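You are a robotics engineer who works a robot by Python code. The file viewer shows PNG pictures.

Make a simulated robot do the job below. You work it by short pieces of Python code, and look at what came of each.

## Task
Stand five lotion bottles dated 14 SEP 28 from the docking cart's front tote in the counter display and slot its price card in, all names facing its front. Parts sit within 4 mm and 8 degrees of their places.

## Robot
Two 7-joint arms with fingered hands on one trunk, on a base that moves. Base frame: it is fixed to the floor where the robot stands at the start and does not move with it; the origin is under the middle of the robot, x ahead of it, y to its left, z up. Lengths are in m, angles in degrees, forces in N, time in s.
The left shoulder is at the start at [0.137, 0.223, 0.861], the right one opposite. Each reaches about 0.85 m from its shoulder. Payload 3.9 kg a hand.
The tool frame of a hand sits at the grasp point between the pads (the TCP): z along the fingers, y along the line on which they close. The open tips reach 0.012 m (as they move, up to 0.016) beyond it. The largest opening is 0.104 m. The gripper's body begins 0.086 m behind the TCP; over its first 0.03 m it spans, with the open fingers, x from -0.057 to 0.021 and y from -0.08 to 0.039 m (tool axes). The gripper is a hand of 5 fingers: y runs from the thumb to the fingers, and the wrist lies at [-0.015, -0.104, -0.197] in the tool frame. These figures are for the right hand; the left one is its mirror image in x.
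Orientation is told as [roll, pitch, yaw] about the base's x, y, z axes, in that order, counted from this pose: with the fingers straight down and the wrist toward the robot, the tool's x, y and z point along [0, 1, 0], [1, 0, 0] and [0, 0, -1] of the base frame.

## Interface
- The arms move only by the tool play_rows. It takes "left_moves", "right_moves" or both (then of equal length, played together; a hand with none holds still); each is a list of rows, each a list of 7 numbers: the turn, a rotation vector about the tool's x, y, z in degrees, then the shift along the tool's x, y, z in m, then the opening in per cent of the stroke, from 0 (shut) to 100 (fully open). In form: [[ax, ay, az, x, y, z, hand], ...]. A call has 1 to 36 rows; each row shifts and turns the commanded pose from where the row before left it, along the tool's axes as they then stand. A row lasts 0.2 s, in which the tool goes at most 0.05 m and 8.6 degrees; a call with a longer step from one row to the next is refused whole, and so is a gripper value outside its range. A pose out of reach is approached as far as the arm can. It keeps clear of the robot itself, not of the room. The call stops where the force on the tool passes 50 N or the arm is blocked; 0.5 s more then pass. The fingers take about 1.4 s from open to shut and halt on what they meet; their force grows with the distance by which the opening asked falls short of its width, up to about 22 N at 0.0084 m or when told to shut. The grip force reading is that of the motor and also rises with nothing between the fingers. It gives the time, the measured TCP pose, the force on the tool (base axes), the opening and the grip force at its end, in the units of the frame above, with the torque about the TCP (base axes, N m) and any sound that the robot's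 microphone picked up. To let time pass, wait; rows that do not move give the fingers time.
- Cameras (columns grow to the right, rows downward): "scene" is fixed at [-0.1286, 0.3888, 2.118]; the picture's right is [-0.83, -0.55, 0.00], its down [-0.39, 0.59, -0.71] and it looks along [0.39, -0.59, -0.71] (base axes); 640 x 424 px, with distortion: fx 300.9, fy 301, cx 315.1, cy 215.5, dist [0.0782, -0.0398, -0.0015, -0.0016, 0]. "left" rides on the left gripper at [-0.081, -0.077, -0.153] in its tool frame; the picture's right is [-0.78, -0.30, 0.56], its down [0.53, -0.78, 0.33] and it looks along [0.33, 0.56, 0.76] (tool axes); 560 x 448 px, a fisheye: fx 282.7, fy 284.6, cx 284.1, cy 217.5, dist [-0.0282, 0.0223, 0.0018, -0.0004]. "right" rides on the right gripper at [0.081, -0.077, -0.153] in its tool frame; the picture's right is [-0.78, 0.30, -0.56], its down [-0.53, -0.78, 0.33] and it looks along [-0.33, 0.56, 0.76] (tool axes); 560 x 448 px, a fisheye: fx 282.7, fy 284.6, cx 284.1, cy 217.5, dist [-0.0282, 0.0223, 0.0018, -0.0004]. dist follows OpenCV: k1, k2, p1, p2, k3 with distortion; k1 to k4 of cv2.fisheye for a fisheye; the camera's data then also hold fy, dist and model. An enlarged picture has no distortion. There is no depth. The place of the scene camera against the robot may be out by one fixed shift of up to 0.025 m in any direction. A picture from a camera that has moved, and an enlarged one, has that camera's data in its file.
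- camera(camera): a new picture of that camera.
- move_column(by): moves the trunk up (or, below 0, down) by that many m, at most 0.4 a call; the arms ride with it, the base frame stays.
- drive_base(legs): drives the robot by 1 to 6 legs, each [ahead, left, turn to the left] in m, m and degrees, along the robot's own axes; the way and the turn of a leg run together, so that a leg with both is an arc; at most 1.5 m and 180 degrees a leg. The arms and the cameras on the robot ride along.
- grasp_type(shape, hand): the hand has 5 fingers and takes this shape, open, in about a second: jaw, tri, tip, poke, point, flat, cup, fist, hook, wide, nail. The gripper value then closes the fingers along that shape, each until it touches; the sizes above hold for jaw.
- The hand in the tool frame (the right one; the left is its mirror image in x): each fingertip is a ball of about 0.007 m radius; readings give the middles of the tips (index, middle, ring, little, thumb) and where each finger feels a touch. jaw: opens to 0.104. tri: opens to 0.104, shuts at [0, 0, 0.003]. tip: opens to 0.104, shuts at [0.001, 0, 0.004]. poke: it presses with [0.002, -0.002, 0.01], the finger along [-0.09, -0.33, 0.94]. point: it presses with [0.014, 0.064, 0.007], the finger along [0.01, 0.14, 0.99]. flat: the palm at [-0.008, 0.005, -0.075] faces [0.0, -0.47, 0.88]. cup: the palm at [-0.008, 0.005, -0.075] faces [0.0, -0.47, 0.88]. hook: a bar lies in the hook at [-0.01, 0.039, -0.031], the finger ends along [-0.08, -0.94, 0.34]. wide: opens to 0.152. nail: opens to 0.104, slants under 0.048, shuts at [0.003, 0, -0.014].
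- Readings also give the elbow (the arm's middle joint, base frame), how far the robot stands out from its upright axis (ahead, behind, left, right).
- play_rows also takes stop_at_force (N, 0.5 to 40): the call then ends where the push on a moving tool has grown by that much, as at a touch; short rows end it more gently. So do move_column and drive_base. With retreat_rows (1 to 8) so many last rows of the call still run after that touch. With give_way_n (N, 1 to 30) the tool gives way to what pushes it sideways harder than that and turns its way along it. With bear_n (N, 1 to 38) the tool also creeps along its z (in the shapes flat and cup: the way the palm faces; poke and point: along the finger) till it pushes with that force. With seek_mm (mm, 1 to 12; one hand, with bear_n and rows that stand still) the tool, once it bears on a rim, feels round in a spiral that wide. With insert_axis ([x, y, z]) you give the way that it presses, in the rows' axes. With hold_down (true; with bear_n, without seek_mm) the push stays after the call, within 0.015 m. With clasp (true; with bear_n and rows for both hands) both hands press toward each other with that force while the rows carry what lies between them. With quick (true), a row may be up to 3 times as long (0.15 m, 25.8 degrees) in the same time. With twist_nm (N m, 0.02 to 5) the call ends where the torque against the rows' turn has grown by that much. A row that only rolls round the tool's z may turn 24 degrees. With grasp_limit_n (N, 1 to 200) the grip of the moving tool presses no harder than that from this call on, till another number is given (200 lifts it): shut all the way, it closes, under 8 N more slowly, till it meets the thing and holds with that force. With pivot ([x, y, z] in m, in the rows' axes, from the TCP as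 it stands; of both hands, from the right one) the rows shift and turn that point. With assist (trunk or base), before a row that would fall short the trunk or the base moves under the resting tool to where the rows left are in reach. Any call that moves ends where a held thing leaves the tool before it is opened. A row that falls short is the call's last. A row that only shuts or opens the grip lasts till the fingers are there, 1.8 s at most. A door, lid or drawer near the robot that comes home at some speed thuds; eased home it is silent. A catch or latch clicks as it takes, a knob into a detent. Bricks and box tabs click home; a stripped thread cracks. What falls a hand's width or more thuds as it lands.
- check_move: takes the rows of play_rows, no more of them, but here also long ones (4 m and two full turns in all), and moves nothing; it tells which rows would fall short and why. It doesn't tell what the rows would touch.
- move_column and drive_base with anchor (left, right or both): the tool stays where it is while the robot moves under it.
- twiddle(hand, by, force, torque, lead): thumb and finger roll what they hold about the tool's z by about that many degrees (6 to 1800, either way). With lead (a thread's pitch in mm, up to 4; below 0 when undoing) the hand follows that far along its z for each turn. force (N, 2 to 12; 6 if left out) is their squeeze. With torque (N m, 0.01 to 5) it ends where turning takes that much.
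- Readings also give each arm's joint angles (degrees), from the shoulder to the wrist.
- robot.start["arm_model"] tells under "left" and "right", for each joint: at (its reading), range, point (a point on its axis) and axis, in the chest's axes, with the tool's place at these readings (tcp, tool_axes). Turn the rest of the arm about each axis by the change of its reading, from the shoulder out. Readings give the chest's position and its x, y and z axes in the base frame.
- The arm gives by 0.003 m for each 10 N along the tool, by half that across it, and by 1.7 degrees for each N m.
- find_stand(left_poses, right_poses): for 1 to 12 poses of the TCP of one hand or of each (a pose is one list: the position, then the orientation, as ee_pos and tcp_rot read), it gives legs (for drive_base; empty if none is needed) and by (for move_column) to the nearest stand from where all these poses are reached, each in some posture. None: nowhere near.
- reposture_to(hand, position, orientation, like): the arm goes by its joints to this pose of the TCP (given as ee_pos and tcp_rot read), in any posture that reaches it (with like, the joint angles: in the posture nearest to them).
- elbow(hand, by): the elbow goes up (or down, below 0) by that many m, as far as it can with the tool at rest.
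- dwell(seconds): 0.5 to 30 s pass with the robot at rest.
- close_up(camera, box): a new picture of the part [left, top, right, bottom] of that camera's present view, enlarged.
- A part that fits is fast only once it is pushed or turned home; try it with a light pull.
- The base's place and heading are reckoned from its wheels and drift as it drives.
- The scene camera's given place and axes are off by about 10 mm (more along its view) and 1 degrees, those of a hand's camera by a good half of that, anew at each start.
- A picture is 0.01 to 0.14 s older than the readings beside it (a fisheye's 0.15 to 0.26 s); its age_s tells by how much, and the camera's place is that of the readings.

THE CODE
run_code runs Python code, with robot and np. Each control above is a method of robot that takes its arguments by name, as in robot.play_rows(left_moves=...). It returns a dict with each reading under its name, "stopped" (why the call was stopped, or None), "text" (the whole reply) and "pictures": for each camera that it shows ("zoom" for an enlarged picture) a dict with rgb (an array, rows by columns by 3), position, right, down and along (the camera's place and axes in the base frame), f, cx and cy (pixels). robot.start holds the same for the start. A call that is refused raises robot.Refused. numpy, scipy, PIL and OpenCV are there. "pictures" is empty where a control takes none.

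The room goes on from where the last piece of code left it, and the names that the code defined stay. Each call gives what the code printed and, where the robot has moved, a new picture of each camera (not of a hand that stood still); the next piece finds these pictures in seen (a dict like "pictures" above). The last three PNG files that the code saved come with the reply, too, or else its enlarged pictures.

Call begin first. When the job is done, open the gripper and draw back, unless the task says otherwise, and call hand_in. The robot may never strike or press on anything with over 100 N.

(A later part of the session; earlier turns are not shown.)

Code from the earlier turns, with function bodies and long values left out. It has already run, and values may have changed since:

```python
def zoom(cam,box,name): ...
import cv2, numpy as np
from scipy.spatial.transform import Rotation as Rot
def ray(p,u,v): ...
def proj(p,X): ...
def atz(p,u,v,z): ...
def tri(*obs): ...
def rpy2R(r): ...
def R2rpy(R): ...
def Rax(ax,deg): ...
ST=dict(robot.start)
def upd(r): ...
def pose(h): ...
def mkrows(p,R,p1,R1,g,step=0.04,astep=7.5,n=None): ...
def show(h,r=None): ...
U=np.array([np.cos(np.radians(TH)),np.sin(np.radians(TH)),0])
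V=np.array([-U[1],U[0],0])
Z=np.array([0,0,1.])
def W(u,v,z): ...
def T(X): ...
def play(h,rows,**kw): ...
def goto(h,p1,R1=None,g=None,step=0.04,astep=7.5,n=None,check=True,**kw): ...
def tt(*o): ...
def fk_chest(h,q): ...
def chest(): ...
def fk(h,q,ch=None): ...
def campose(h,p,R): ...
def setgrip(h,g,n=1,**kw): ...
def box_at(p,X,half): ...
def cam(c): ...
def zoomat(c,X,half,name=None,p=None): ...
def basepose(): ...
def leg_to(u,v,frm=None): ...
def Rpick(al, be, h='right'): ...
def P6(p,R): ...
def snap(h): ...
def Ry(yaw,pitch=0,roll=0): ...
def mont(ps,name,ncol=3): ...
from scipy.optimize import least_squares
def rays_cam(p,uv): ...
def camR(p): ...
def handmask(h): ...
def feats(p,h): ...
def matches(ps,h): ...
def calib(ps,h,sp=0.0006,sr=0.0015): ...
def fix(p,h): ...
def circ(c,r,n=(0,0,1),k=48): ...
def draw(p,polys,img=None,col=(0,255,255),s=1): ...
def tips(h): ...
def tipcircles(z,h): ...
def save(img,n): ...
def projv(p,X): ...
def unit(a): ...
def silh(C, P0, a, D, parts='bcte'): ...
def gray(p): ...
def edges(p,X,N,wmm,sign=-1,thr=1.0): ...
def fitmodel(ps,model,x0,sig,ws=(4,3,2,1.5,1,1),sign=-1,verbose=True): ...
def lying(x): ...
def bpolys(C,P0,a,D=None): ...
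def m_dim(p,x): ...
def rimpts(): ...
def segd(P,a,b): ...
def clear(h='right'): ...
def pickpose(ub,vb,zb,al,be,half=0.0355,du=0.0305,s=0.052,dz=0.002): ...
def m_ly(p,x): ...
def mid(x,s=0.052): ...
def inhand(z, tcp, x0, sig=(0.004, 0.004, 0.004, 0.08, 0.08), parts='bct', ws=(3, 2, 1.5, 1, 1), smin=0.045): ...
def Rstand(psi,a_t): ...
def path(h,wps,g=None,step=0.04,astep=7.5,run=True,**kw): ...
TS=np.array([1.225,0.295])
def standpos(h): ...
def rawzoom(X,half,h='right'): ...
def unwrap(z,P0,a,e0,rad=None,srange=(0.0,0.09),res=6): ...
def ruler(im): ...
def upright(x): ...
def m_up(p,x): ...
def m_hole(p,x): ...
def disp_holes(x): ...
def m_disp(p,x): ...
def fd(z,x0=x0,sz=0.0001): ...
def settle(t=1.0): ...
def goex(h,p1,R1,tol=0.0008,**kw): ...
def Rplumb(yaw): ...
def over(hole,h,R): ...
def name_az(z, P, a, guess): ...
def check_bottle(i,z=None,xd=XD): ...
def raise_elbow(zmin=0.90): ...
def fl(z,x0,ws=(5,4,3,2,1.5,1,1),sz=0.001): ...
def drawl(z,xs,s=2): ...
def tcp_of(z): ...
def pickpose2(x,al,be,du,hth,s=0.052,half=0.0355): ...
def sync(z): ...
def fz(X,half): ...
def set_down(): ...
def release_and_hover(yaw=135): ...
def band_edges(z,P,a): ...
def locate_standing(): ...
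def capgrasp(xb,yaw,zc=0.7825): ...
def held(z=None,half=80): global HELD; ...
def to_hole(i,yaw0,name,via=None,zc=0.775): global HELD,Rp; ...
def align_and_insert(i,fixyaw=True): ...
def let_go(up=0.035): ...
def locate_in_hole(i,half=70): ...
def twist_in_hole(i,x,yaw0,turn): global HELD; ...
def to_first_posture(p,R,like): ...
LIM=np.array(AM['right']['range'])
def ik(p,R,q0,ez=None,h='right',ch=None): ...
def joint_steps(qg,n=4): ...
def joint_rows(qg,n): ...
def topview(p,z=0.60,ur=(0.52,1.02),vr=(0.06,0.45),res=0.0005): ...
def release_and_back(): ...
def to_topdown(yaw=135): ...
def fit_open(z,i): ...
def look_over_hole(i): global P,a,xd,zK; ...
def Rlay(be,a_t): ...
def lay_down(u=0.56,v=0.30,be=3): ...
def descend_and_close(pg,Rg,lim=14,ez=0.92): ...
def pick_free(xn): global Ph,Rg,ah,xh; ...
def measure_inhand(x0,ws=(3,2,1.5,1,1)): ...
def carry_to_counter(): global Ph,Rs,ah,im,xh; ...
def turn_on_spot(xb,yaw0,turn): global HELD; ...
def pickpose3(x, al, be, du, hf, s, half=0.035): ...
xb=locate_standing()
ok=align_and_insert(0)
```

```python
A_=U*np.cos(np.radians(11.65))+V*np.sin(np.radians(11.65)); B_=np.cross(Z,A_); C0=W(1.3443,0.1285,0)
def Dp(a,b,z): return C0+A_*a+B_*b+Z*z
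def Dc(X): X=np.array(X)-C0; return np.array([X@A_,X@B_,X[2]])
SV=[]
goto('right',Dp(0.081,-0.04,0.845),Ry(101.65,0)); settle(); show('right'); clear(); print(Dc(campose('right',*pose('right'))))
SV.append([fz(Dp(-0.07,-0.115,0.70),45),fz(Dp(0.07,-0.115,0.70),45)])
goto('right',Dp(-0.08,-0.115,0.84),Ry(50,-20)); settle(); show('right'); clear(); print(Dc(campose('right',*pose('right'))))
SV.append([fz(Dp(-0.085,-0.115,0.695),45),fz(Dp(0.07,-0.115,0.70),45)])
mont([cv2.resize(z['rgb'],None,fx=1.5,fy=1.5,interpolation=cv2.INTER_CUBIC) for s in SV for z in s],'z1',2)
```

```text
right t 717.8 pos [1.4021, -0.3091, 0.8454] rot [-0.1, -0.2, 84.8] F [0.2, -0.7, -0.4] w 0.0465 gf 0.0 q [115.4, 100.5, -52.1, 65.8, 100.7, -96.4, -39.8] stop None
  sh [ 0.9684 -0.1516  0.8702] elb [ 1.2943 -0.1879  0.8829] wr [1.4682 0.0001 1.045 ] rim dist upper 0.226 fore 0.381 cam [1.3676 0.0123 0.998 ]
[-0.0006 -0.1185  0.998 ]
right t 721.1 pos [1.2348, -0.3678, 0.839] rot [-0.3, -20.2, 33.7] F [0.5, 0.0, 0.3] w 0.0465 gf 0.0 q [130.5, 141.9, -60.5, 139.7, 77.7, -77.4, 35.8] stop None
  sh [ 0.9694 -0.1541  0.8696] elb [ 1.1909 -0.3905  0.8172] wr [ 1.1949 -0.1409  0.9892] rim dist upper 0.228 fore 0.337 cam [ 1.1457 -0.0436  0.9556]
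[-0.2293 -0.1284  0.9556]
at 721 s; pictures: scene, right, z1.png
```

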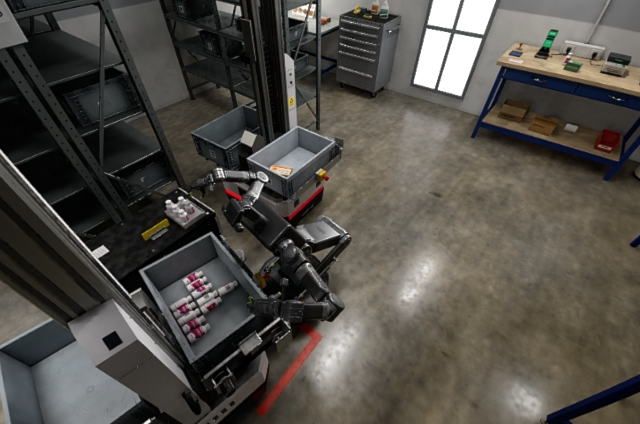

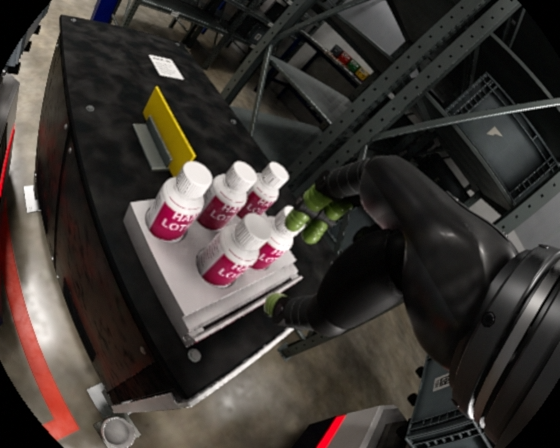

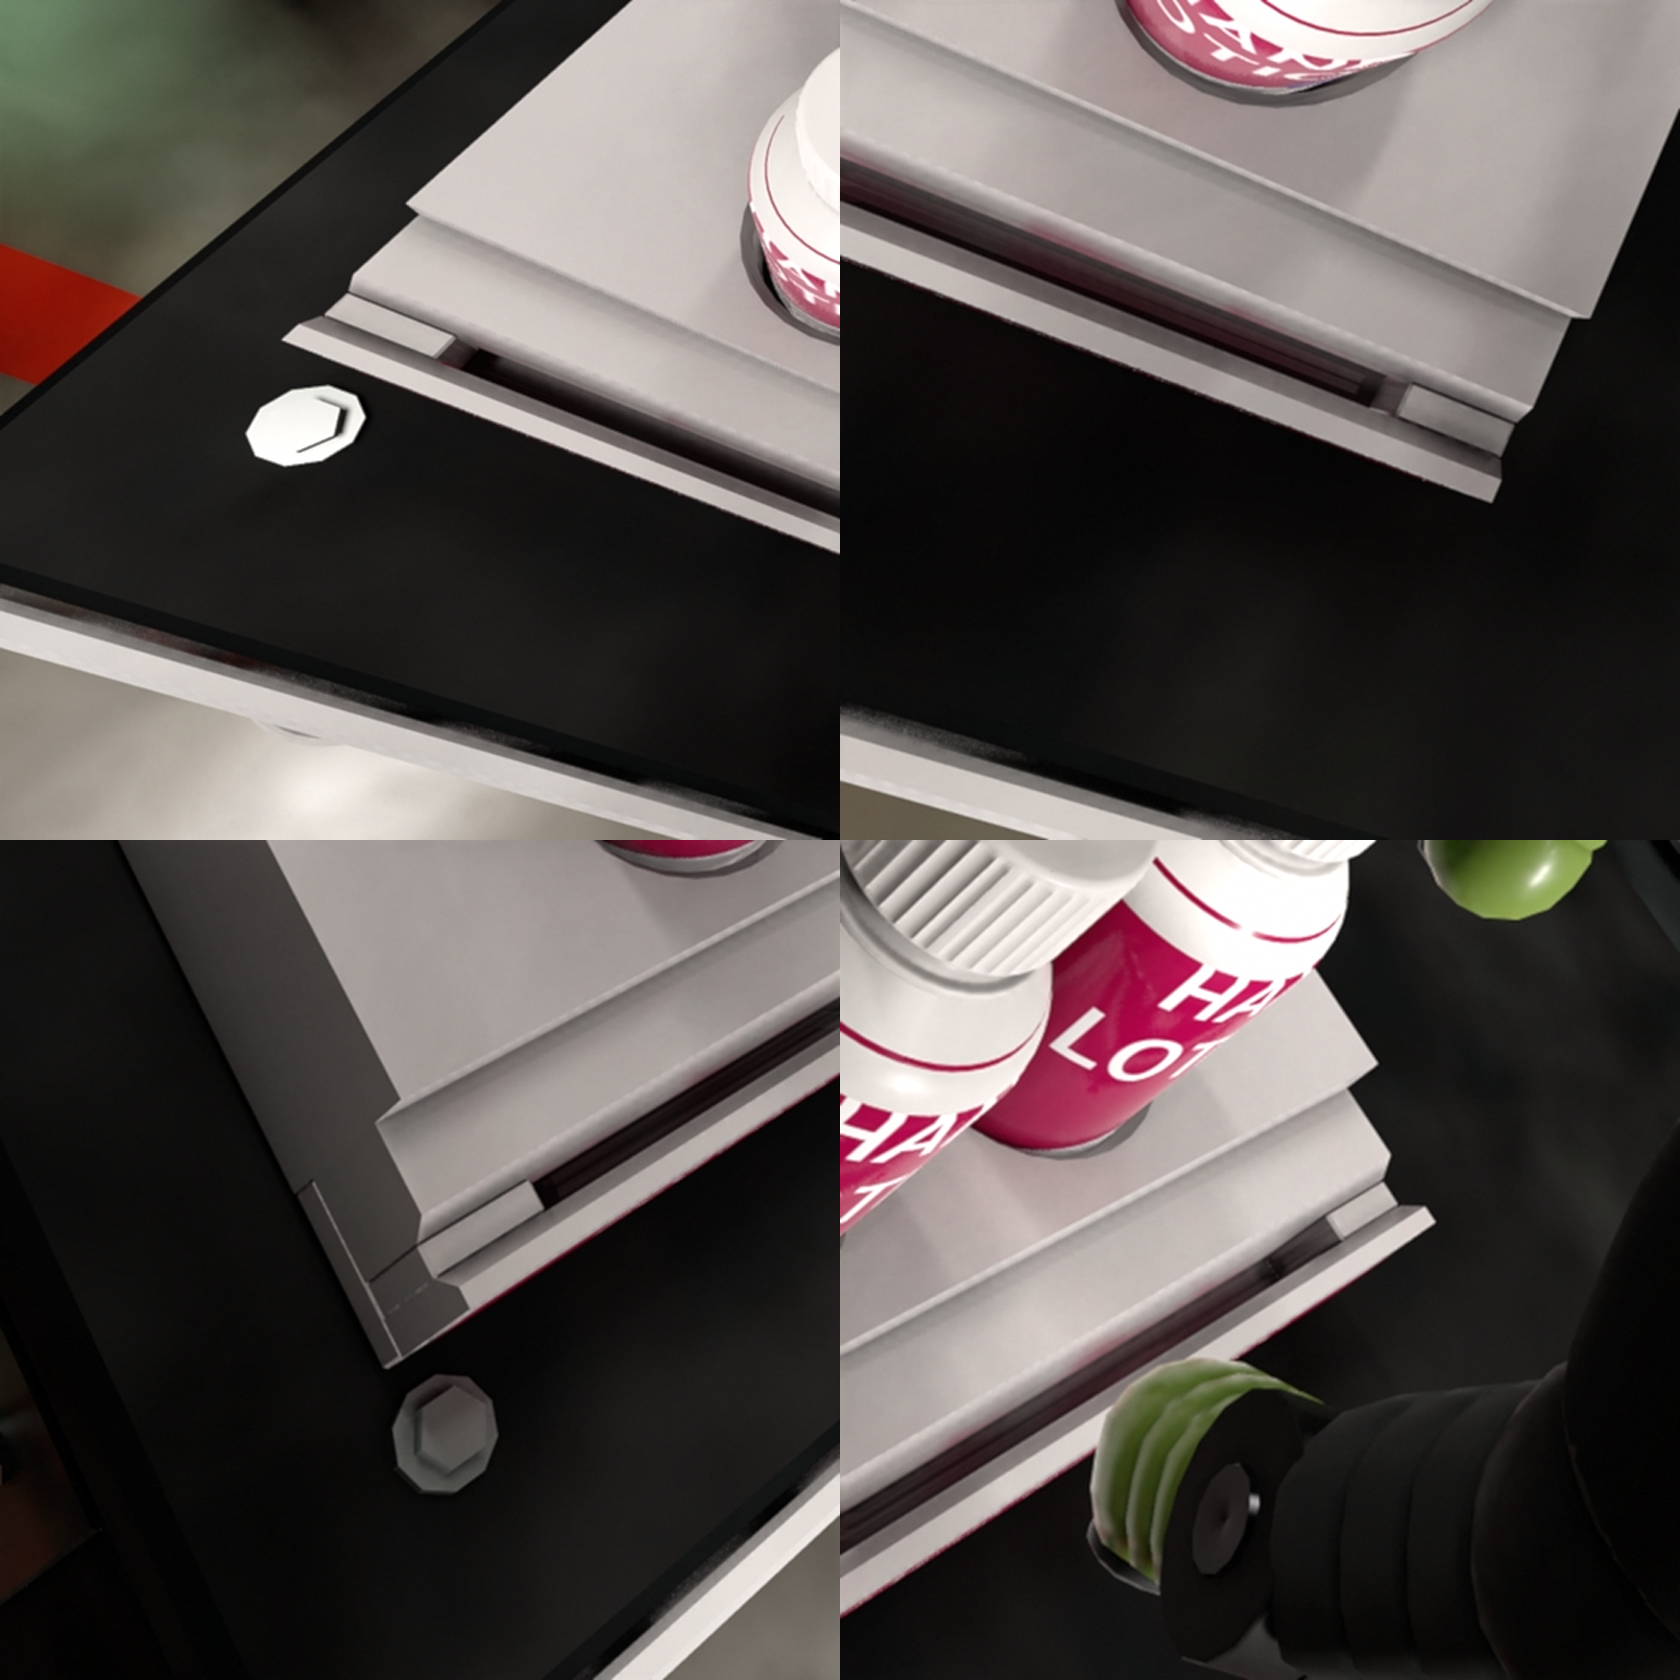

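```python
k=1/1.5
def px(u,v): return ((u%840+0.5)*k-0.5,(v%840+0.5)*k-0.5)
def t2(z1,p1,z2,p2):
    X,e=tri((z1,*px(*p1)),(z2,*px(*p2))); return Dc(X),np.round(e[0]*1000,2)
L1,R1_=SV[0]; L2,R2_=SV[1]
for n,a1,a2 in [('L in rear',(456,337),(527,1181)),('L in front',(436,358),(543,1209)),('L out rear',(350,294),(421,1246)),('L out front',(325,315),(437,1276)),('L wall top',(283,341),(469,1309)),('L deck',(406,204),(401,1100))]: print(n,t2(L1,a1,L2,a2))
for n,a1,a2 in [('R in rear',(1411,383),(1328,1215)),('R in front',(1398,416),(1345,1240)),('R out rear',(1514,423),(1382,1182)),('R out front',(1500,456),(1398,1206)),('R wall top',(1493,502),(1436,1221)),('R deck',(1590,319),(1379,1063))]: print(n,t2(R1_,a1,R2_,a2))
def onplane(z,u,v,X0,n):
    o,d=ray(z,u,v); return o+d*((X0-o)@n)/(d@n)
aL=t2(L1,(350,294),L2,(421,1246))[0][0]
for n,p_ in [('floor rear',(370,1282)),('floor front',(385,1316)),('bottom',(388,1368)),('step',(377,1124)),('step front',(421,1215)),('chamf',(461,1288))]: print(n,Dc(onplane(L2,*px(*p_),Dp(aL,0,0),A_)))
path('right',[(Dp(-0.02,0.0,0.89),Ry(80,-10)),(W(1.47,0.26,0.85),Ry(95,-25))]); settle(); show('right'); clear()
zCard=fz(W(1.313,0.275,0.72),75); save(cv2.resize(zCard['rgb'],None,fx=1.5,fy=1.5,interpolation=cv2.INTER_CUBIC),'z1')
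```

```text
L in rear (array([-0.0807, -0.1149,  0.702 ]), np.float64(1.33))
L in front (array([-0.0806, -0.1192,  0.7021]), np.float64(1.33))
L out rear (array([-0.0976, -0.115 ,  0.7023]), np.float64(1.43))
L out front (array([-0.0977, -0.1193,  0.7026]), np.float64(1.35))
L wall top (array([-0.0979, -0.1251,  0.7061]), np.float64(1.24))
L deck (array([-0.098 , -0.0991,  0.7145]), np.float64(1.26))
R in rear (array([ 0.0824, -0.1148,  0.704 ]), np.float64(1.42))
R in front (array([ 0.0828, -0.1194,  0.7037]), np.float64(1.56))
R out rear (array([ 0.0996, -0.1147,  0.7036]), np.float64(1.46))
R out front (array([ 0.0996, -0.1193,  0.7036]), np.float64(1.5))
R wall top (array([ 0.0999, -0.1249,  0.7081]), np.float64(1.38))
R deck (array([ 0.0997, -0.0991,  0.7163]), np.float64(1.28))
floor rear [-0.0976 -0.116   0.6871]
floor front [-0.0976 -0.1207  0.6867]
bottom [-0.0976 -0.1264  0.6814]
step [-0.0976 -0.1006  0.7062]
step front [-0.0976 -0.1133  0.7056]
chamf [-0.0976 -0.1237  0.7061]
rows 11
right t 724.7 pos [1.4824, -0.1692, 0.8484] rot [0.4, -24.6, 78.1] F [-0.7, -0.1, 0.4] w 0.0465 gf 0.1 q [122.3, 88.2, -66.7, 48.8, 114.0, -67.4, -46.9] stop None
  sh [ 0.9693 -0.1521  0.869 ] elb [ 1.2953 -0.1167  0.8797] wr [1.4986 0.0815 0.9858] rim dist upper 0.221 fore 0.340 cam [1.4003 0.1213 0.956 ]
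at 725 s; pictures: scene, right, z1.png
```

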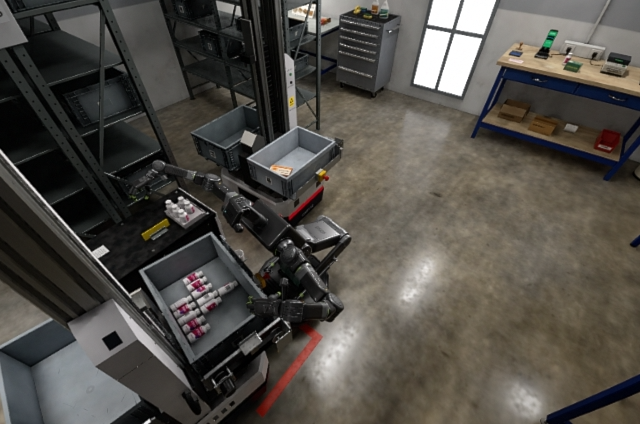

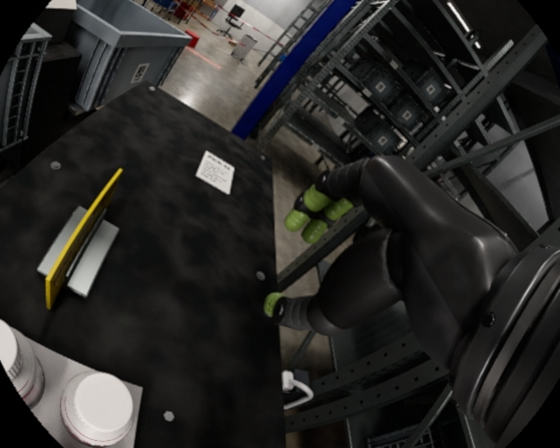

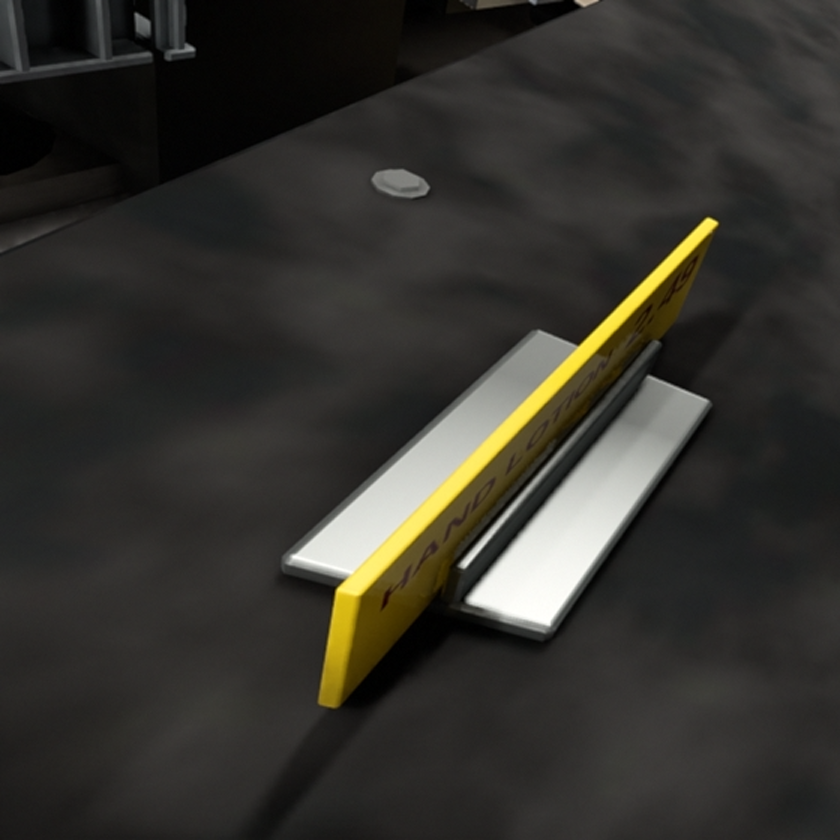

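```python
path('right',[(W(1.2,0.2,0.92),Ry(95,-10)),(W(0.80,0.2,0.93),Ry(110,0))]); show('right'); clear()
pl=cam('left'); print(T(pl['position']))
def ortho(z,p,R,ax1,ax2,off,r1,r2,res=0.00025):
    a,b=np.meshgrid(np.arange(*r1,res),np.arange(*r2,res))
    X=p+a[...,None]*R[:,ax1]+b[...,None]*R[:,ax2]+R@np.array(off)
    uv=projv(z,X.reshape(-1,3)).reshape(*a.shape,2).astype(np.float32)
    im=cv2.remap(z['rgb'],uv[...,0],uv[...,1],cv2.INTER_CUBIC); im=(255*(im/255.)**0.5).astype(np.uint8)
    for t in np.arange(np.ceil(r1[0]*100),r1[1]*100):
        x=int((t/100-r1[0])/res); cv2.line(im,(x,0),(x,im.shape[0]),(0,255,255) if t==0 else (0,140,140),1) if t%2==0 else None; cv2.putText(im,'%d'%(t*10),(x+1,12),0,0.35,(255,255,0),1)
    for t in np.arange(np.ceil(r2[0]*100),r2[1]*100):
        y=int((t/100-r2[0])/res); cv2.line(im,(0,y),(im.shape[1],y),(0,255,255) if t==0 else (0,140,140),1) if t%2==0 else None; cv2.putText(im,'%d'%(t*10),(1,y-2),0,0.35,(255,255,0),1)
    for tp in ST['right_fingertips']:
        cv2.circle(im,(int((tp[ax1]-r1[0])/res),int((tp[ax2]-r2[0])/res)),int(0.007/res),(255,0,0),1)
    return im
c=pl['position']; tc=W(0.80,0.2,0.97)
d=unit(c-tc); zt=unit(-Z+d*(d@Z)); Rv1=np.array([d,np.cross(zt,d),zt]).T
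goto('right',tc+zt*0.04,Rv1); settle()
ims=[]
for sh in ('tri','tip','jaw'):
    upd(robot.grasp_type(shape=sh,hand='right')); setgrip('right',4,n=2); settle(0.5)
    p,R=pose('right'); z=zoomat('left',p-R[:,2]*0.04,50); ims.append(ortho(z,p,R,1,2,[0,0,0],(-0.08,0.06),(-0.12,0.025))); print(sh,ST['right_fingertips'])
mont(ims,'z1')
```

```text
rows 19
right t 729.0 pos [0.8214, -0.0379, 0.9295] rot [-0.3, -0.3, 93.5] F [0.3, 1.3, -0.1] w 0.0465 gf 0.1 q [138.4, 32.1, -63.9, 114.1, 89.1, -100.9, 64.2] stop None
  sh [ 0.9673 -0.1526  0.8742] elb [1.1197 0.1123 0.9937] wr [0.8475 0.1002 1.1265] rim dist upper 0.175 fore 0.238 cam [0.7479 0.0972 1.0817]
[0.2906 0.0501 1.133 ]
tri [[0.0091, 0.0087, 0.004], [-0.0086, 0.0085, 0.004], [-0.0247, -0.0071, -0.0558], [-0.0367, -0.0081, -0.0616], [-0.0008, -0.0098, 0.0033]]
tip [[0.0012, 0.0083, 0.0035], [-0.0088, -0.0038, -0.047], [-0.0247, -0.0068, -0.0549], [-0.0367, -0.0081, -0.0616], [-0.0001, -0.0095, 0.0033]]
jaw [[0.0059, 0.0088, 0.0037], [-0.0115, 0.0087, 0.0041], [-0.0266, 0.0097, -0.0002], [-0.0434, 0.0119, -0.0122], [0.0, -0.0097, 0.0029]]
at 743 s; pictures: scene, right, z1.png
```

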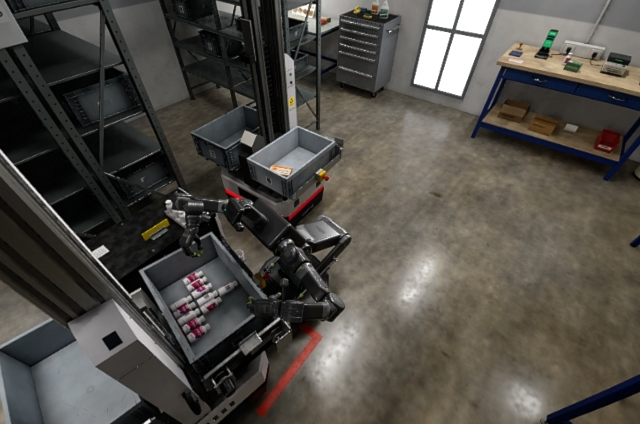

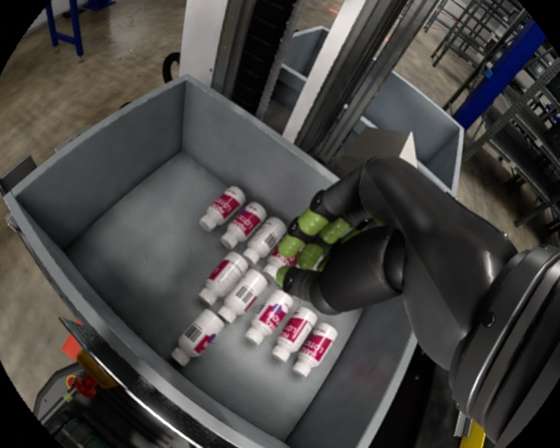

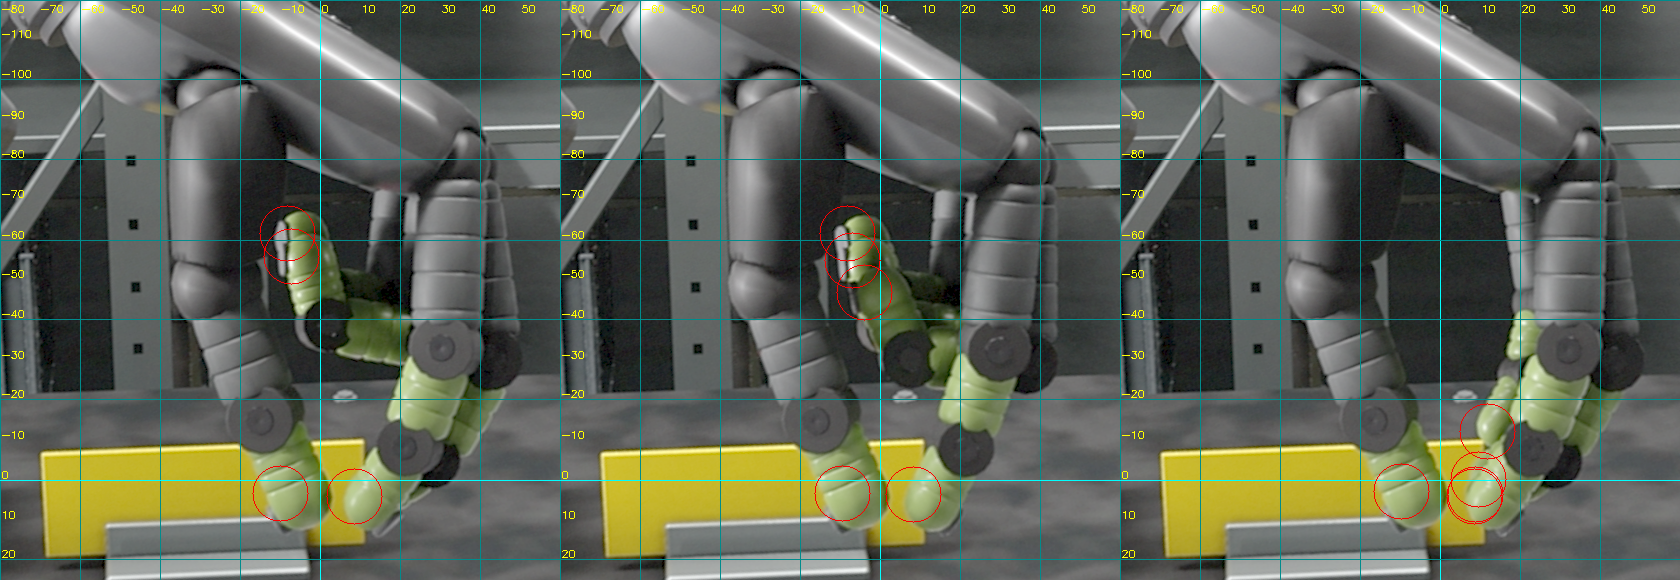

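```python
pH=W(1.3126,0.275,0.737); pS=Dp(0,-0.117,0.735)
c0,Rc0=chest(); print(T(c0),ST['trunk travel left (down, up)'])
def chest_at(by):
    # rough trunk model from earlier readings: (rise, ahead, z, pitch)
    tb=np.array([[0,0.106,0.878,27.3],[0.04,0.078,0.928,22.5],[0.1,0.040,1.0,15.5],[0.2,0.002,1.108,5.9]])
    x,z,pt=[np.interp(by,tb[:,0],tb[:,i]) for i in(1,2,3)]
    b,h=basepose(); Rh=Rax(Z,h); return b+Rh@[x,0,z],Rh@Rax([0,1,0],pt)
for by in (0,0.1,0.2):
    ch=chest_at(by)
    for ez in (0.03,0.15):
        zsh=ch[0][2]-0.015
        q=np.array([110,80,-65,100,60,-90,80.]); out=[]
        for t in np.linspace(0,1,7):
            p=pH+(pS-pH)*t+Z*0.09*np.sin(np.pi*t)**0.5; q,e,el=ik(p,Ry(11.65-90*t),q,zsh+ez,ch=ch); out.append((np.round(q),round(e,1),el))
        print(by,ez,out[0],'\n     ',out[3],'\n     ',out[-1])
```

```text
[ 0.7454 -0.1907  0.8902] [-0.034, 0.357]
0 0.03 (array([ 141.,   77., -106.,   94.,   58.,  -99.,   90.]), np.float64(0.0), array([ 1.2839, -0.0526,  0.893 ])) 
      (array([ 170.,   62., -147.,   69.,   83., -115.,  111.]), np.float64(75.4), array([ 1.2514, -0.0261,  0.982 ])) 
      (array([ 163.,   80., -147.,   64.,   86., -115.,  146.]), np.float64(128.9), array([ 1.2902, -0.0793,  0.8965]))
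0 0.15 (array([ 170.,   71., -143.,   93.,   68.,  -90.,   95.]), np.float64(1.3), array([ 1.2751, -0.0551,  0.9439])) 
      (array([ 170.,   62., -147.,   69.,   83., -115.,  111.]), np.float64(75.4), array([ 1.2511, -0.0258,  0.9823])) 
      (array([ 163.,   80., -147.,   64.,   86., -115.,  146.]), np.float64(128.9), array([ 1.29  , -0.0786,  0.8971]))
0.1 0.03 (array([ 118.,   65., -119.,   79.,   61.,  -78.,  101.]), np.float64(0.0), array([ 1.2582, -0.0495,  1.015 ])) 
      (array([ 129.,   76., -114.,   87.,   67., -115.,  128.]), np.float64(0.1), array([ 1.2842, -0.1113,  1.0211])) 
      (array([ 151.,   89., -147.,   86.,   82., -115.,  165.]), np.float64(3.1), array([ 1.2991, -0.1788,  0.9882]))
0.1 0.15 (array([ 134.,   58., -147.,   79.,   73.,  -68.,  105.]), np.float64(0.3), array([ 1.2396, -0.0333,  1.0642])) 
      (array([ 153.,   70., -147.,   87.,   78., -106.,  131.]), np.float64(0.7), array([ 1.2745, -0.1078,  1.0687])) 
      (array([ 151.,   89., -147.,   85.,   82., -115.,  165.]), np.float64(3.6), array([ 1.2989, -0.1766,  0.9903]))
0.2 0.03 (array([ 103.,   46., -147.,   60.,   80.,  -53.,  108.]), np.float64(0.1), array([ 1.1934, -0.0024,  1.1164])) 
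      (array([ 108.,   67., -123.,   77.,   73.,  -96.,  135.]), np.float64(0.0), array([ 1.2649, -0.0962,  1.123 ])) 
      (array([ 110.,   71., -147.,   71.,  100.,  -87.,  164.]), np.float64(0.0), array([ 1.277 , -0.1217,  1.1158]))
0.2 0.15 (array([ 103.,   46., -147.,   60.,   79.,  -53.,  108.]), np.float64(1.1), array([ 1.1945, -0.0034,  1.1174])) 
      (array([ 122.,   61., -147.,   77.,   84.,  -87.,  137.]), np.float64(0.3), array([ 1.2504, -0.0798,  1.1627])) 
      (array([ 110.,   71., -147.,   71.,  100.,  -87.,  164.]), np.float64(0.5), array([ 1.2771, -0.1222,  1.116 ]))
at 743 s; pictures: none, as the robot has not moved
```

```python
import inspect
r=robot.dwell(seconds=0.5)
print(r['text'])
```

```text
t: 743.8
left_ee_pos: [0.3833, -0.0174, 0.9676]
left_tcp_rot: [-44.9, -0.2, 44.6]
left_contact_force: [0.3, 0.0, 0.2]
left_mean force: [0.16, 0.04, 0.07]
left_ft_torque: [0.0, -0.02, -0.03]
left_grip_width: 0.1039
left_gripper_force: 0.2
left_shape: jaw
left_fingertips: [[-0.0059, 0.0584, 0.0029], [0.011, 0.0586, 0.0034], [0.0281, 0.0598, -0.0001], [0.0427, 0.0573, -0.0195], [0.0004, -0.0594, 0.0019]]
left_joint angles: [81.9, 83.5, -6.8, 92.8, 139.3, -103.1, 20.6]
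left_elbow: [0.1545, -0.1777, 0.8687]
right_ee_pos: [0.812, -0.0388, 0.932]
right_tcp_rot: [17.0, 0.2, 90.0]
right_contact_force: [0.1, -0.1, 0.1]
right_mean force: [0.05, -0.21, 0.0]
right_ft_torque: [-0.04, -0.01, 0.01]
right_grip_width: 0.0053
right_gripper_force: 0.0
right_shape: jaw
right_fingertips: [[0.0059, 0.0088, 0.0037], [-0.0115, 0.0087, 0.0041], [-0.0266, 0.0097, -0.0002], [-0.0434, 0.0119, -0.0122], [0.0, -0.0097, 0.0029]]
right_joint angles: [131.9, 37.5, -58.3, 115.9, 91.7, -92.7, 72.6]
right_elbow: [1.1326, -0.2252, 0.9583]
trunk travel left (down, up): [-0.034, 0.357]
robot x, y, heading: [0.6374, -0.4917, 74.8]
stands out: [0.54, 0.46, 0.615, 0.483]
chest position: [0.6599, -0.3957, 0.8902]
chest axes: [[0.2369, 0.8684, -0.4356], [-0.9649, 0.2625, -0.0014], [0.1131, 0.4206, 0.9001]]
at 744 s; pictures: scene
```

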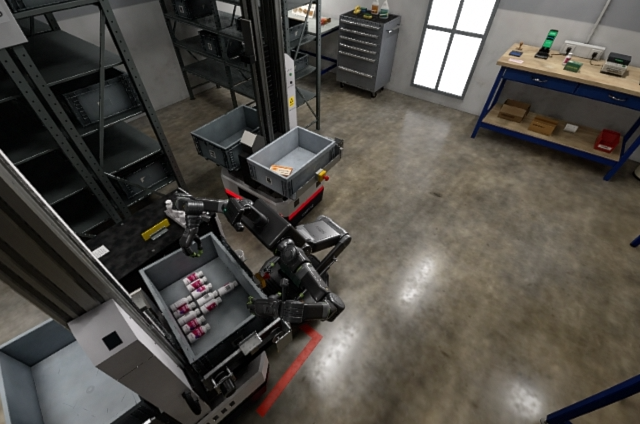

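```python
def P6(p,R): return list(map(float,np.r_[p,R2rpy(R)]))
Hc=W(1.3126,0.275,0.737); Sc=Dp(0.001,-0.117,0.735)
def Rcard(yaw,lean):
    R=Ry(yaw); return Rax(R[:,1],lean)@R
for lean in (0,10,-10,20,-20):
    R1=Rcard(11.65,lean); R2=Rcard(-78.35,lean)
    print('lean',lean,'z at holder',np.round([R1[:,2]@U,R1[:,2]@V,R1[2,2]],2))
    r=robot.find_stand(right_poses=[P6(Hc,R1),P6(Hc+0.13*Z,R1),P6(Sc+0.13*Z,R2),P6(Sc,R2)])
    print(r['text'])
print(LIM)
```

```text
lean 0 z at holder [ 0.  0. -1.]
legs: []
by: 0.0
lean 10 z at holder [-0.04  0.17 -0.98]
legs: []
by: 0.0
lean -10 z at holder [ 0.04 -0.17 -0.98]
legs: [[0.0, -0.075, 0.0]]
by: 0.0
lean 20 z at holder [-0.07  0.33 -0.94]
legs: []
by: 0.0
lean -20 z at holder [ 0.07 -0.33 -0.94]
legs: [[0.075, -0.075, 0.0]]
by: 0.0
[[ -66.  170.]
 [ -23.  147.]
 [-147.  147.]
 [   2.  144.]
 [-164.  164.]
 [-115.  115.]
 [-172.  172.]]
at 744 s; pictures: scene
```

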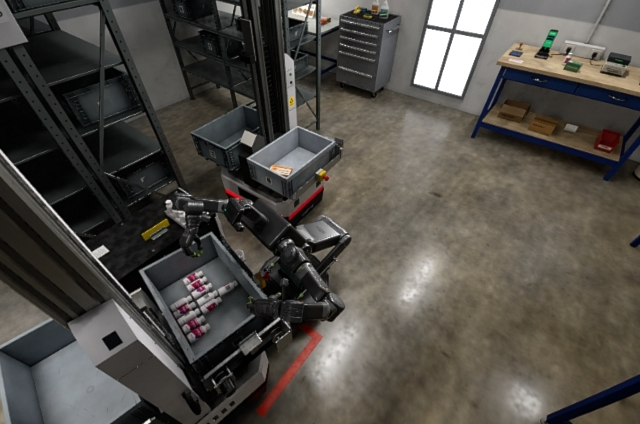

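```python
import time
rng=np.random.default_rng(0)
def ikm(p,R,q0,ch,wm=0.0):
    mid=LIM.mean(1); hw=(LIM[:,1]-LIM[:,0])/2
    def f(q):
        pp,RR,pts=fk('right',q,ch)
        m=np.minimum(q-LIM[:,0],LIM[:,1]-q)
        return np.r_[(pp-p)*1000,np.degrees(Rot.from_matrix(RR@R.T).as_rotvec())*3,(q-q0)*0.001,np.maximum(0,20-m)*wm]
    s=least_squares(f,np.clip(q0,LIM[:,0]+.1,LIM[:,1]-.1),bounds=(LIM[:,0],LIM[:,1]),max_nfev=40)
    q=s.x
    return q,np.linalg.norm(s.fun[:6]),np.minimum(q-LIM[:,0],LIM[:,1]-q).min()
t0=time.time()
for by in (0.0,0.1,0.2):
    ch=chest_at(by)
    for lean in (0,12):
        R2=Rcard(-78.35,lean); sols=[]
        for k in range(8):
            q0=LIM[:,0]+rng.random(7)*(LIM[:,1]-LIM[:,0])
            q,e,m=ikm(Sc,R2,q0,ch,0.02)
            if e<1 and not any(np.abs(q-s).max()<25 for s in sols):
                sols.append(q); pts=fk('right',q,ch)[2]
                print(by,lean,np.round(q).astype(int),'m %.0f'%m,'elb',T(pts[3]).round(2))
print(time.time()-t0)
```

```text
0.0 0 [ 34 128 -37  96 -67  97 -26] m 18 elb [ 1.23 -0.15  1.06]
0.0 0 [ 132    9   89   96 -139  -72   71] m 25 elb [1.03 0.17 0.94]
0.0 0 [ 108   14   70   96   65   94 -125] m 21 elb [1.06 0.17 0.82]
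0.0 12 [ 112    5   74  106   64   78 -118] m 28 elb [1.01 0.18 0.84]
0.0 12 [ 39 128 -38 106 -77  96 -12] m 19 elb [ 1.24 -0.16  1.05]
0.0 12 [  45  124  -38  106   99 -101  169] m 3 elb [ 1.25 -0.18  1.03]
0.0 12 [170  13 119 106 164 -50 126] m 0 elb [1.06 0.05 1.11]
0.1 0 [149  35 143  86 152 -61 139] m 4 elb [ 1.17 -0.    1.16]
0.1 0 [ 45  91 -41  86 -98 115 -16] m 0 elb [ 1.3  -0.18  0.99]
0.1 0 [  81   10   77   86   79   96 -107] m 19 elb [1.04 0.09 0.86]
0.1 0 [111  10 106  86  45  68 -92] m 33 elb [1.04 0.11 1.01]
0.1 0 [ 116   12  111   86 -143  -64   92] m 21 elb [1.05 0.11 1.04]
0.1 0 [  87    9   82   86 -107  -90   75] m 25 elb [1.03 0.1  0.89]
0.1 12 [110   3 106  96  48  56 -87] m 26 elb [1.   0.12 1.01]
0.1 12 [ -56   88   61   96 -107  115   -4] m 0 elb [ 1.3  -0.19  0.98]
0.1 12 [  1 107 -15  96 -89  96  -2] m 19 elb [ 1.29 -0.16  1.07]
0.1 12 [ 72   5  69  96 -91 -95  78] m 20 elb [1.01 0.07 0.82]
0.2 0 [  59   77  -76   71   79 -102  164] m 8 elb [ 1.29 -0.16  1.05]
0.2 0 [-61 119   8  71 116 -75 160] m 5 elb [ 1.25 -0.08  1.15]
0.2 0 [100  21 132  71  23  59 -66] m 15 elb [1.1  0.06 1.11]
0.2 0 [ 56  11  73  71  98 100 -89] m 15 elb [1.05 0.01 0.91]
0.2 12 [ 85   5 111  80  56  58 -76] m 28 elb [1.01 0.07 1.04]
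0.2 12 [  84   78 -109   80 -102   95   -1] m 20 elb [ 1.29 -0.16  1.08]
0.2 12 [-60 137 -14  80 130 -55 169] m 3 elb [ 1.19 -0.02  1.18]
7.2547643184661865
at 744 s; pictures: none, as the robot has not moved
```

```python
from scipy.spatial.transform import Slerp
def follow(q,wps,ch,n=6,wm=0.02):
    out=[]; p,R,_=fk('right',q,ch)
    for p1,R1 in wps:
        sl=Slerp([0,1],Rot.from_matrix([R,R1]))
        for t in np.linspace(0,1,n+1)[1:]:
            qn,e,m=ikm(p+(p1-p)*t,sl(t).as_matrix(),q,ch,wm)
            out.append((qn,e,m,np.abs(qn-q).max())); q=qn
        p,R=p1,R1
    return out
t0=time.time()
for by in (0.0,0.1,0.2):
    ch=chest_at(by)
    for lean in (0,12):
        R1=Rcard(11.65,lean); R2=Rcard(-78.35,lean); sols=[]
        for k in range(8):
            q0=LIM[:,0]+rng.random(7)*(LIM[:,1]-LIM[:,0])
            q,e,m=ikm(Hc,R1,q0,ch,0.02)
            if e<1 and not any(np.abs(q-s).max()<30 for s in sols):
                sols.append(q); pts=fk('right',q,ch)[2]
                o=follow(q,[(Hc+0.14*Z,R1),(Sc+0.14*Z,R2),(Sc,R2)],ch,4)
                print(by,lean,np.round(q).astype(int),'m %.0f'%m,'elb',T(pts[3]).round(2),'->',np.round(o[-1][0]).astype(int),'err %.0f minm %.0f jump %.0f'%(max(x[1] for x in o),min(x[2] for x in o),max(x[3] for x in o)))
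print(time.time()-t0)
```

```text
0.0 0 [   0  115   20   94 -106   83  -83] m 32 elb [ 1.26 -0.06  0.98] -> [ 33 129 -37  96 -67  96 -26] err 0 minm 5 jump 22
0.0 0 [ 137   78 -100   94   57 -100   89] m 15 elb [ 1.28 -0.05  0.89] -> [ 163   80 -147   64   86 -115  145] err 161 minm 0 jump 62
0.0 0 [101  -3  57  94 -73 -85  -1] m 20 elb [0.96 0.17 0.78] -> [ 114   12   75   96 -121  -87   59] err 0 minm 20 jump 18
0.0 0 [  82   16   31   94  136  110 -166] m 5 elb [1.07 0.12 0.7 ] -> [ 115   11   75   96   58   87 -121] err 3 minm 0 jump 34
0.0 0 [ 104   76  -61   94   49 -107   85] m 8 elb [ 1.28 -0.04  0.85] -> [ 163   80 -147   64   86 -115  145] err 161 minm 0 jump 62
0.0 12 [  69   79  -23  101   47 -101   89] m 14 elb [ 1.29 -0.08  0.82] -> [ 34 133 -38 106 107 -89 166] err 22 minm 0 jump 135
0.0 12 [118 -10  79 101 -75 -67 -10] m 13 elb [0.92 0.18 0.87] -> [ 102    9   66  106 -107  -89   58] err 0 minm 16 jump 15
0.0 12 [ 15 128  -9 101  81 -56 110] m 19 elb [ 1.23 -0.08  1.05] -> [ 34 133 -38 106 107 -89 166] err 0 minm 6 jump 20
0.0 12 [-40  95  77 101  56 -92  96] m 23 elb [ 1.29 -0.09  0.88] -> [ 34 133 -38 106 107 -89 166] err 0 minm 6 jump 36
0.0 12 [ 153   -5  116  101 -104  -29  -10] m 17 elb [0.95 0.13 1.04] -> [ 103    9   67  106 -108  -88   58] err 0 minm 13 jump 18
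0.1 0 [ 59  18  26  79 -33 -96  36] m 19 elb [1.07 0.02 0.78] -> [  88    8   83   86 -108  -89   75] err 0 minm 18 jump 19
0.1 0 [  60   15   28   79  144   95 -146] m 20 elb [1.06 0.03 0.78] -> [  90    8   85   86   70   87 -104] err 0 minm 12 jump 27
0.1 0 [ 77  65 -59  79  41 -92  89] m 23 elb [ 1.26 -0.06  0.93] -> [ 151   90 -147   86   82 -115  164] err 90 minm 0 jump 35
0.1 0 [  57   52  -21   79   19 -101   74] m 14 elb [ 1.22 -0.05  0.85] -> [ 151   90 -147   86   82 -115  164] err 90 minm 0 jump 61
0.1 0 [ 114   -5  113   79   66   34 -164] m 8 elb [0.95 0.12 1.03] -> [118  13 113  86  34  63 -85] err 0 minm 13 jump 24
0.1 12 [-32 141  -7  88  83 -33 128] m 6 elb [ 1.18 -0.01  1.15] -> [-23 139 -30  96 126 -60 167] err 0 minm 5 jump 20
0.1 12 [ 49  24  23  88 -15 -95  48] m 20 elb [ 1.11 -0.02  0.76] -> [ 78   3  75  96 -97 -88  78] err 0 minm 16 jump 19
0.1 12 [  92   74  -84   88 -132   77  -75] m 32 elb [ 1.28 -0.1   0.97] -> [  80   92  -78   96 -105  113   -4] err 91 minm 0 jump 70
0.1 12 [ 125   71 -127   88 -124   68  -68] m 20 elb [ 1.27 -0.08  1.02] -> [  81   92  -78   96 -105  113   -4] err 91 minm 0 jump 70
0.1 12 [ -32  127    8   88 -108   47  -57] m 20 elb [ 1.23 -0.04  1.11] -> [ -7 116 -18  96 -80  85  -3] err 0 minm 19 jump 20
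0.1 12 [  58   68  -37   88 -144   86  -86] m 20 elb [ 1.27 -0.1   0.9 ] -> [  80   92  -78   96 -105  113   -4] err 91 minm 0 jump 70
0.2 0 [  67   54  -73   60 -139   76  -86] m 25 elb [ 1.22 -0.05  1.01] -> [  97   75 -127   71  -88   92  -15] err 0 minm 0 jump 34
0.2 0 [ 54   7  45  60 -51 -70  39] m 30 elb [1.02 0.01 0.9 ] -> [ 68   9  88  71 -99 -87  91] err 0 minm 20 jump 18
0.2 0 [  64    0   67   60  110   59 -148] m 23 elb [0.99 0.04 0.94] -> [ 68   9  88  71  80  87 -89] err 0 minm 19 jump 15
0.2 0 [ 50  46 -34  60  18 -83  81] m 32 elb [ 1.2  -0.06  0.95] -> [  97   75 -127   71   93  -92  165] err 0 minm 0 jump 38
0.2 0 [  53   48  -41   60 -157   82  -96] m 7 elb [ 1.2  -0.06  0.96] -> [  97   75 -127   71  -88   92  -15] err 0 minm 0 jump 37
0.2 12 [  82   62 -103   70   49  -60  114] m 44 elb [ 1.25 -0.07  1.06] -> [  22   71  -28   80   56 -112  172] err 6 minm 0 jump 70
0.2 12 [ 96   3 127  70 -96 -17   9] m 20 elb [1.   0.08 1.09] -> [  88    6  114   80 -129  -56  107] err 0 minm 16 jump 29
0.2 12 [  55   60  -58   70 -146   69  -78] m 18 elb [ 1.24 -0.1   0.99] -> [  97   77 -127   80  -98   91    0] err 0 minm 0 jump 38
43.76606512069702
at 744 s; pictures: none, as the robot has not moved
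```

```python
r=upd(robot.move_column(by=0.2)); print(r['text']); clear(); clear('left')
c,Rc=chest(); print(c,chest_at(0.2)[0],chest_at(0.21)[0])
```

```text
t: 746.9
left_ee_pos: [0.382, -0.0172, 1.1661]
left_tcp_rot: [-44.8, 0.0, 44.5]
left_contact_force: [0.5, -0.1, 0.7]
left_ft_torque: [0.0, 0.01, 0.01]
left_grip_width: 0.1039
left_gripper_force: 0.1
left_shape: jaw
left_fingertips: [[-0.0059, 0.0584, 0.0029], [0.011, 0.0586, 0.0034], [0.0281, 0.0598, -0.0001], [0.0427, 0.0573, -0.0195], [0.0004, -0.0594, 0.0019]]
left_joint angles: [69.7, 63.0, -9.8, 81.2, 118.5, -110.1, 18.1]
left_elbow: [0.1862, -0.184, 1.0669]
right_ee_pos: [0.8104, -0.0371, 1.1306]
right_tcp_rot: [17.1, 0.2, 90.0]
right_contact_force: [-0.6, 0.5, -0.1]
right_ft_torque: [0.01, 0.02, 0.0]
right_grip_width: 0.0053
right_gripper_force: 0.0
right_shape: jaw
right_fingertips: [[0.0059, 0.0088, 0.0037], [-0.0115, 0.0087, 0.0041], [-0.0266, 0.0097, -0.0002], [-0.0434, 0.0119, -0.0122], [0.0, -0.0097, 0.0029]]
right_joint angles: [95.9, 30.7, -51.9, 102.9, 76.7, -93.7, 57.7]
right_elbow: [1.0835, -0.2791, 1.132]
trunk travel left (down, up): [-0.234, 0.157]
robot x, y, heading: [0.6374, -0.4917, 74.8]
stands out: [0.541, 0.401, 0.609, 0.452]
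chest position: [0.6323, -0.4924, 1.1172]
chest axes: [[0.2615, 0.9607, -0.0926], [-0.9649, 0.2625, -0.0015], [0.0229, 0.0897, 0.9957]]
  sh [ 0.9686 -0.2495  1.1137] elb [1.1153 0.0436 1.1304] wr [0.8863 0.1144 1.3157] rim dist upper 0.362 fore 0.365 cam [0.778  0.1135 1.3009]
  sh [ 0.5226 -0.2602  1.113 ] elb [ 0.229  -0.1217  1.0653] wr [0.188  0.0699 1.2964] rim dist upper 0.384 fore 0.388 cam [0.2897 0.0496 1.3317]
[ 0.6323 -0.4924  1.1172] [ 0.6379 -0.4898  1.108 ] [ 0.6379 -0.4898  1.108 ]
at 747 s; pictures: scene, right, left
```

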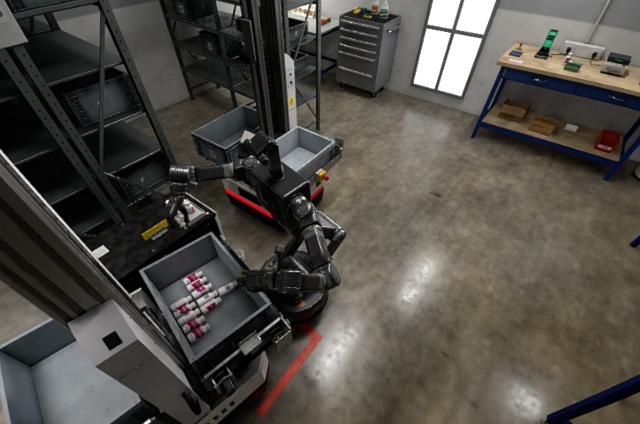

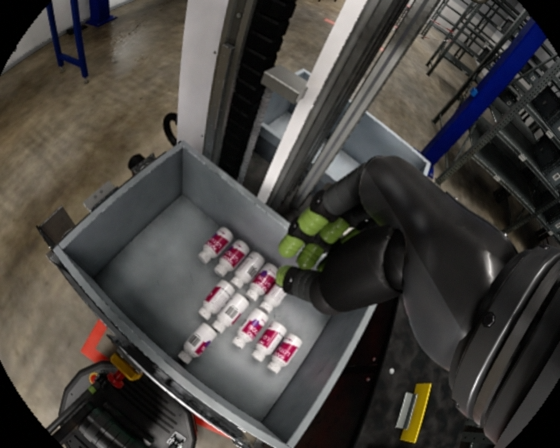

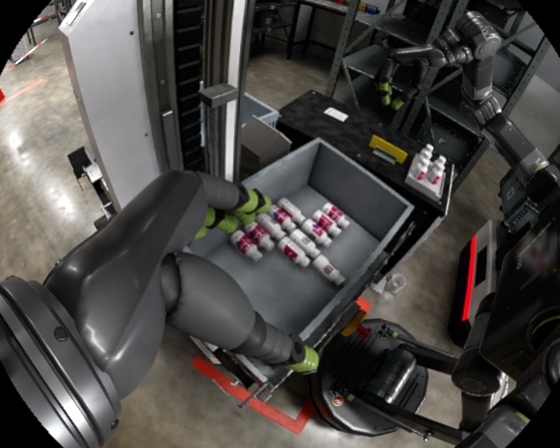

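```python
R1=Ry(11.65); R2=Ry(-78.35)
goto('right',W(1.15,0.2,1.05),Ry(70)); clear(); print(ST['right_joint angles'])
goto('right',W(1.3126,0.275,0.92),Ry(40)); clear(); print(ST['right_joint angles'],ST['trunk travel left (down, up)'])
```

```text
sh [ 0.9715 -0.2521  1.1149] elb [ 1.2761 -0.1303  1.1039] wr [1.1312 0.0941 1.2471] rim dist upper 0.426 fore 0.442 cam [1.0492 0.1578 1.201 ]
[83.1, 72.3, -50.5, 107.9, 65.0, -94.6, 48.2]
  sh [ 0.9717 -0.2516  1.1149] elb [ 1.264  -0.1098  1.0687] wr [1.2399 0.1879 1.1203] rim dist upper 0.400 fore 0.392 cam [1.1996 0.2836 1.0757]
[71.5, 67.2, -55.3, 78.0, 47.0, -80.4, 58.4] [-0.234, 0.157]
at 752 s; pictures: scene, right
```

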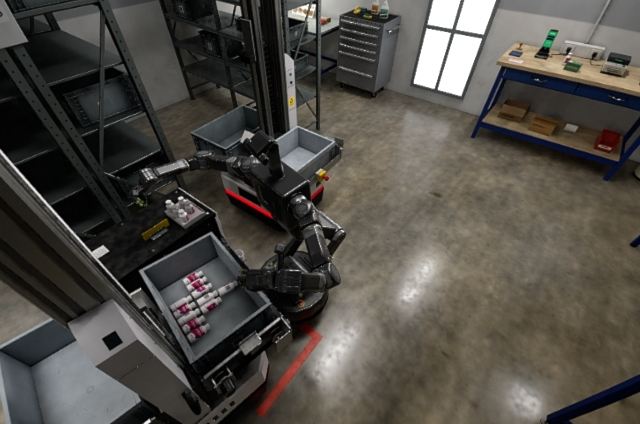

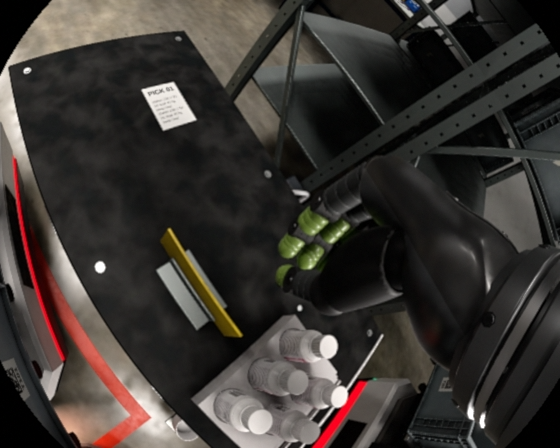

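```python
r=upd(robot.elbow(hand='right',by=-0.25)); print(r['stopped'],ST['right_joint angles']); clear()
goto('right',W(1.3126,0.275,0.88),R1); print(ST['right_joint angles']); clear()
try:
    path('right',[(Hc,R1),(Hc+0.14*Z,R1),(Sc+0.14*Z,R2),(Sc,R2)],run=False); print('ok')
except RuntimeError: pass
```

```text
None [51.7, 30.7, 15.2, 78.1, -4.0, -96.4, 19.8]
  sh [ 0.9704 -0.2492  1.1154] elb [ 1.1371 -0.029   0.9381] wr [1.2393 0.1896 1.1214] rim dist upper 0.215 fore 0.215 cam [1.1993 0.2837 1.076 ]
[54.6, 25.9, 11.9, 67.5, -22.2, -97.4, 45.9]
  sh [ 0.9705 -0.2492  1.1153] elb [ 1.1118 -0.0102  0.9404] wr [1.2147 0.2381 1.0804] rim dist upper 0.198 fore 0.198 cam [1.2212 0.3398 1.0342]
rows 24
ok
at 755 s; pictures: scene, right
```

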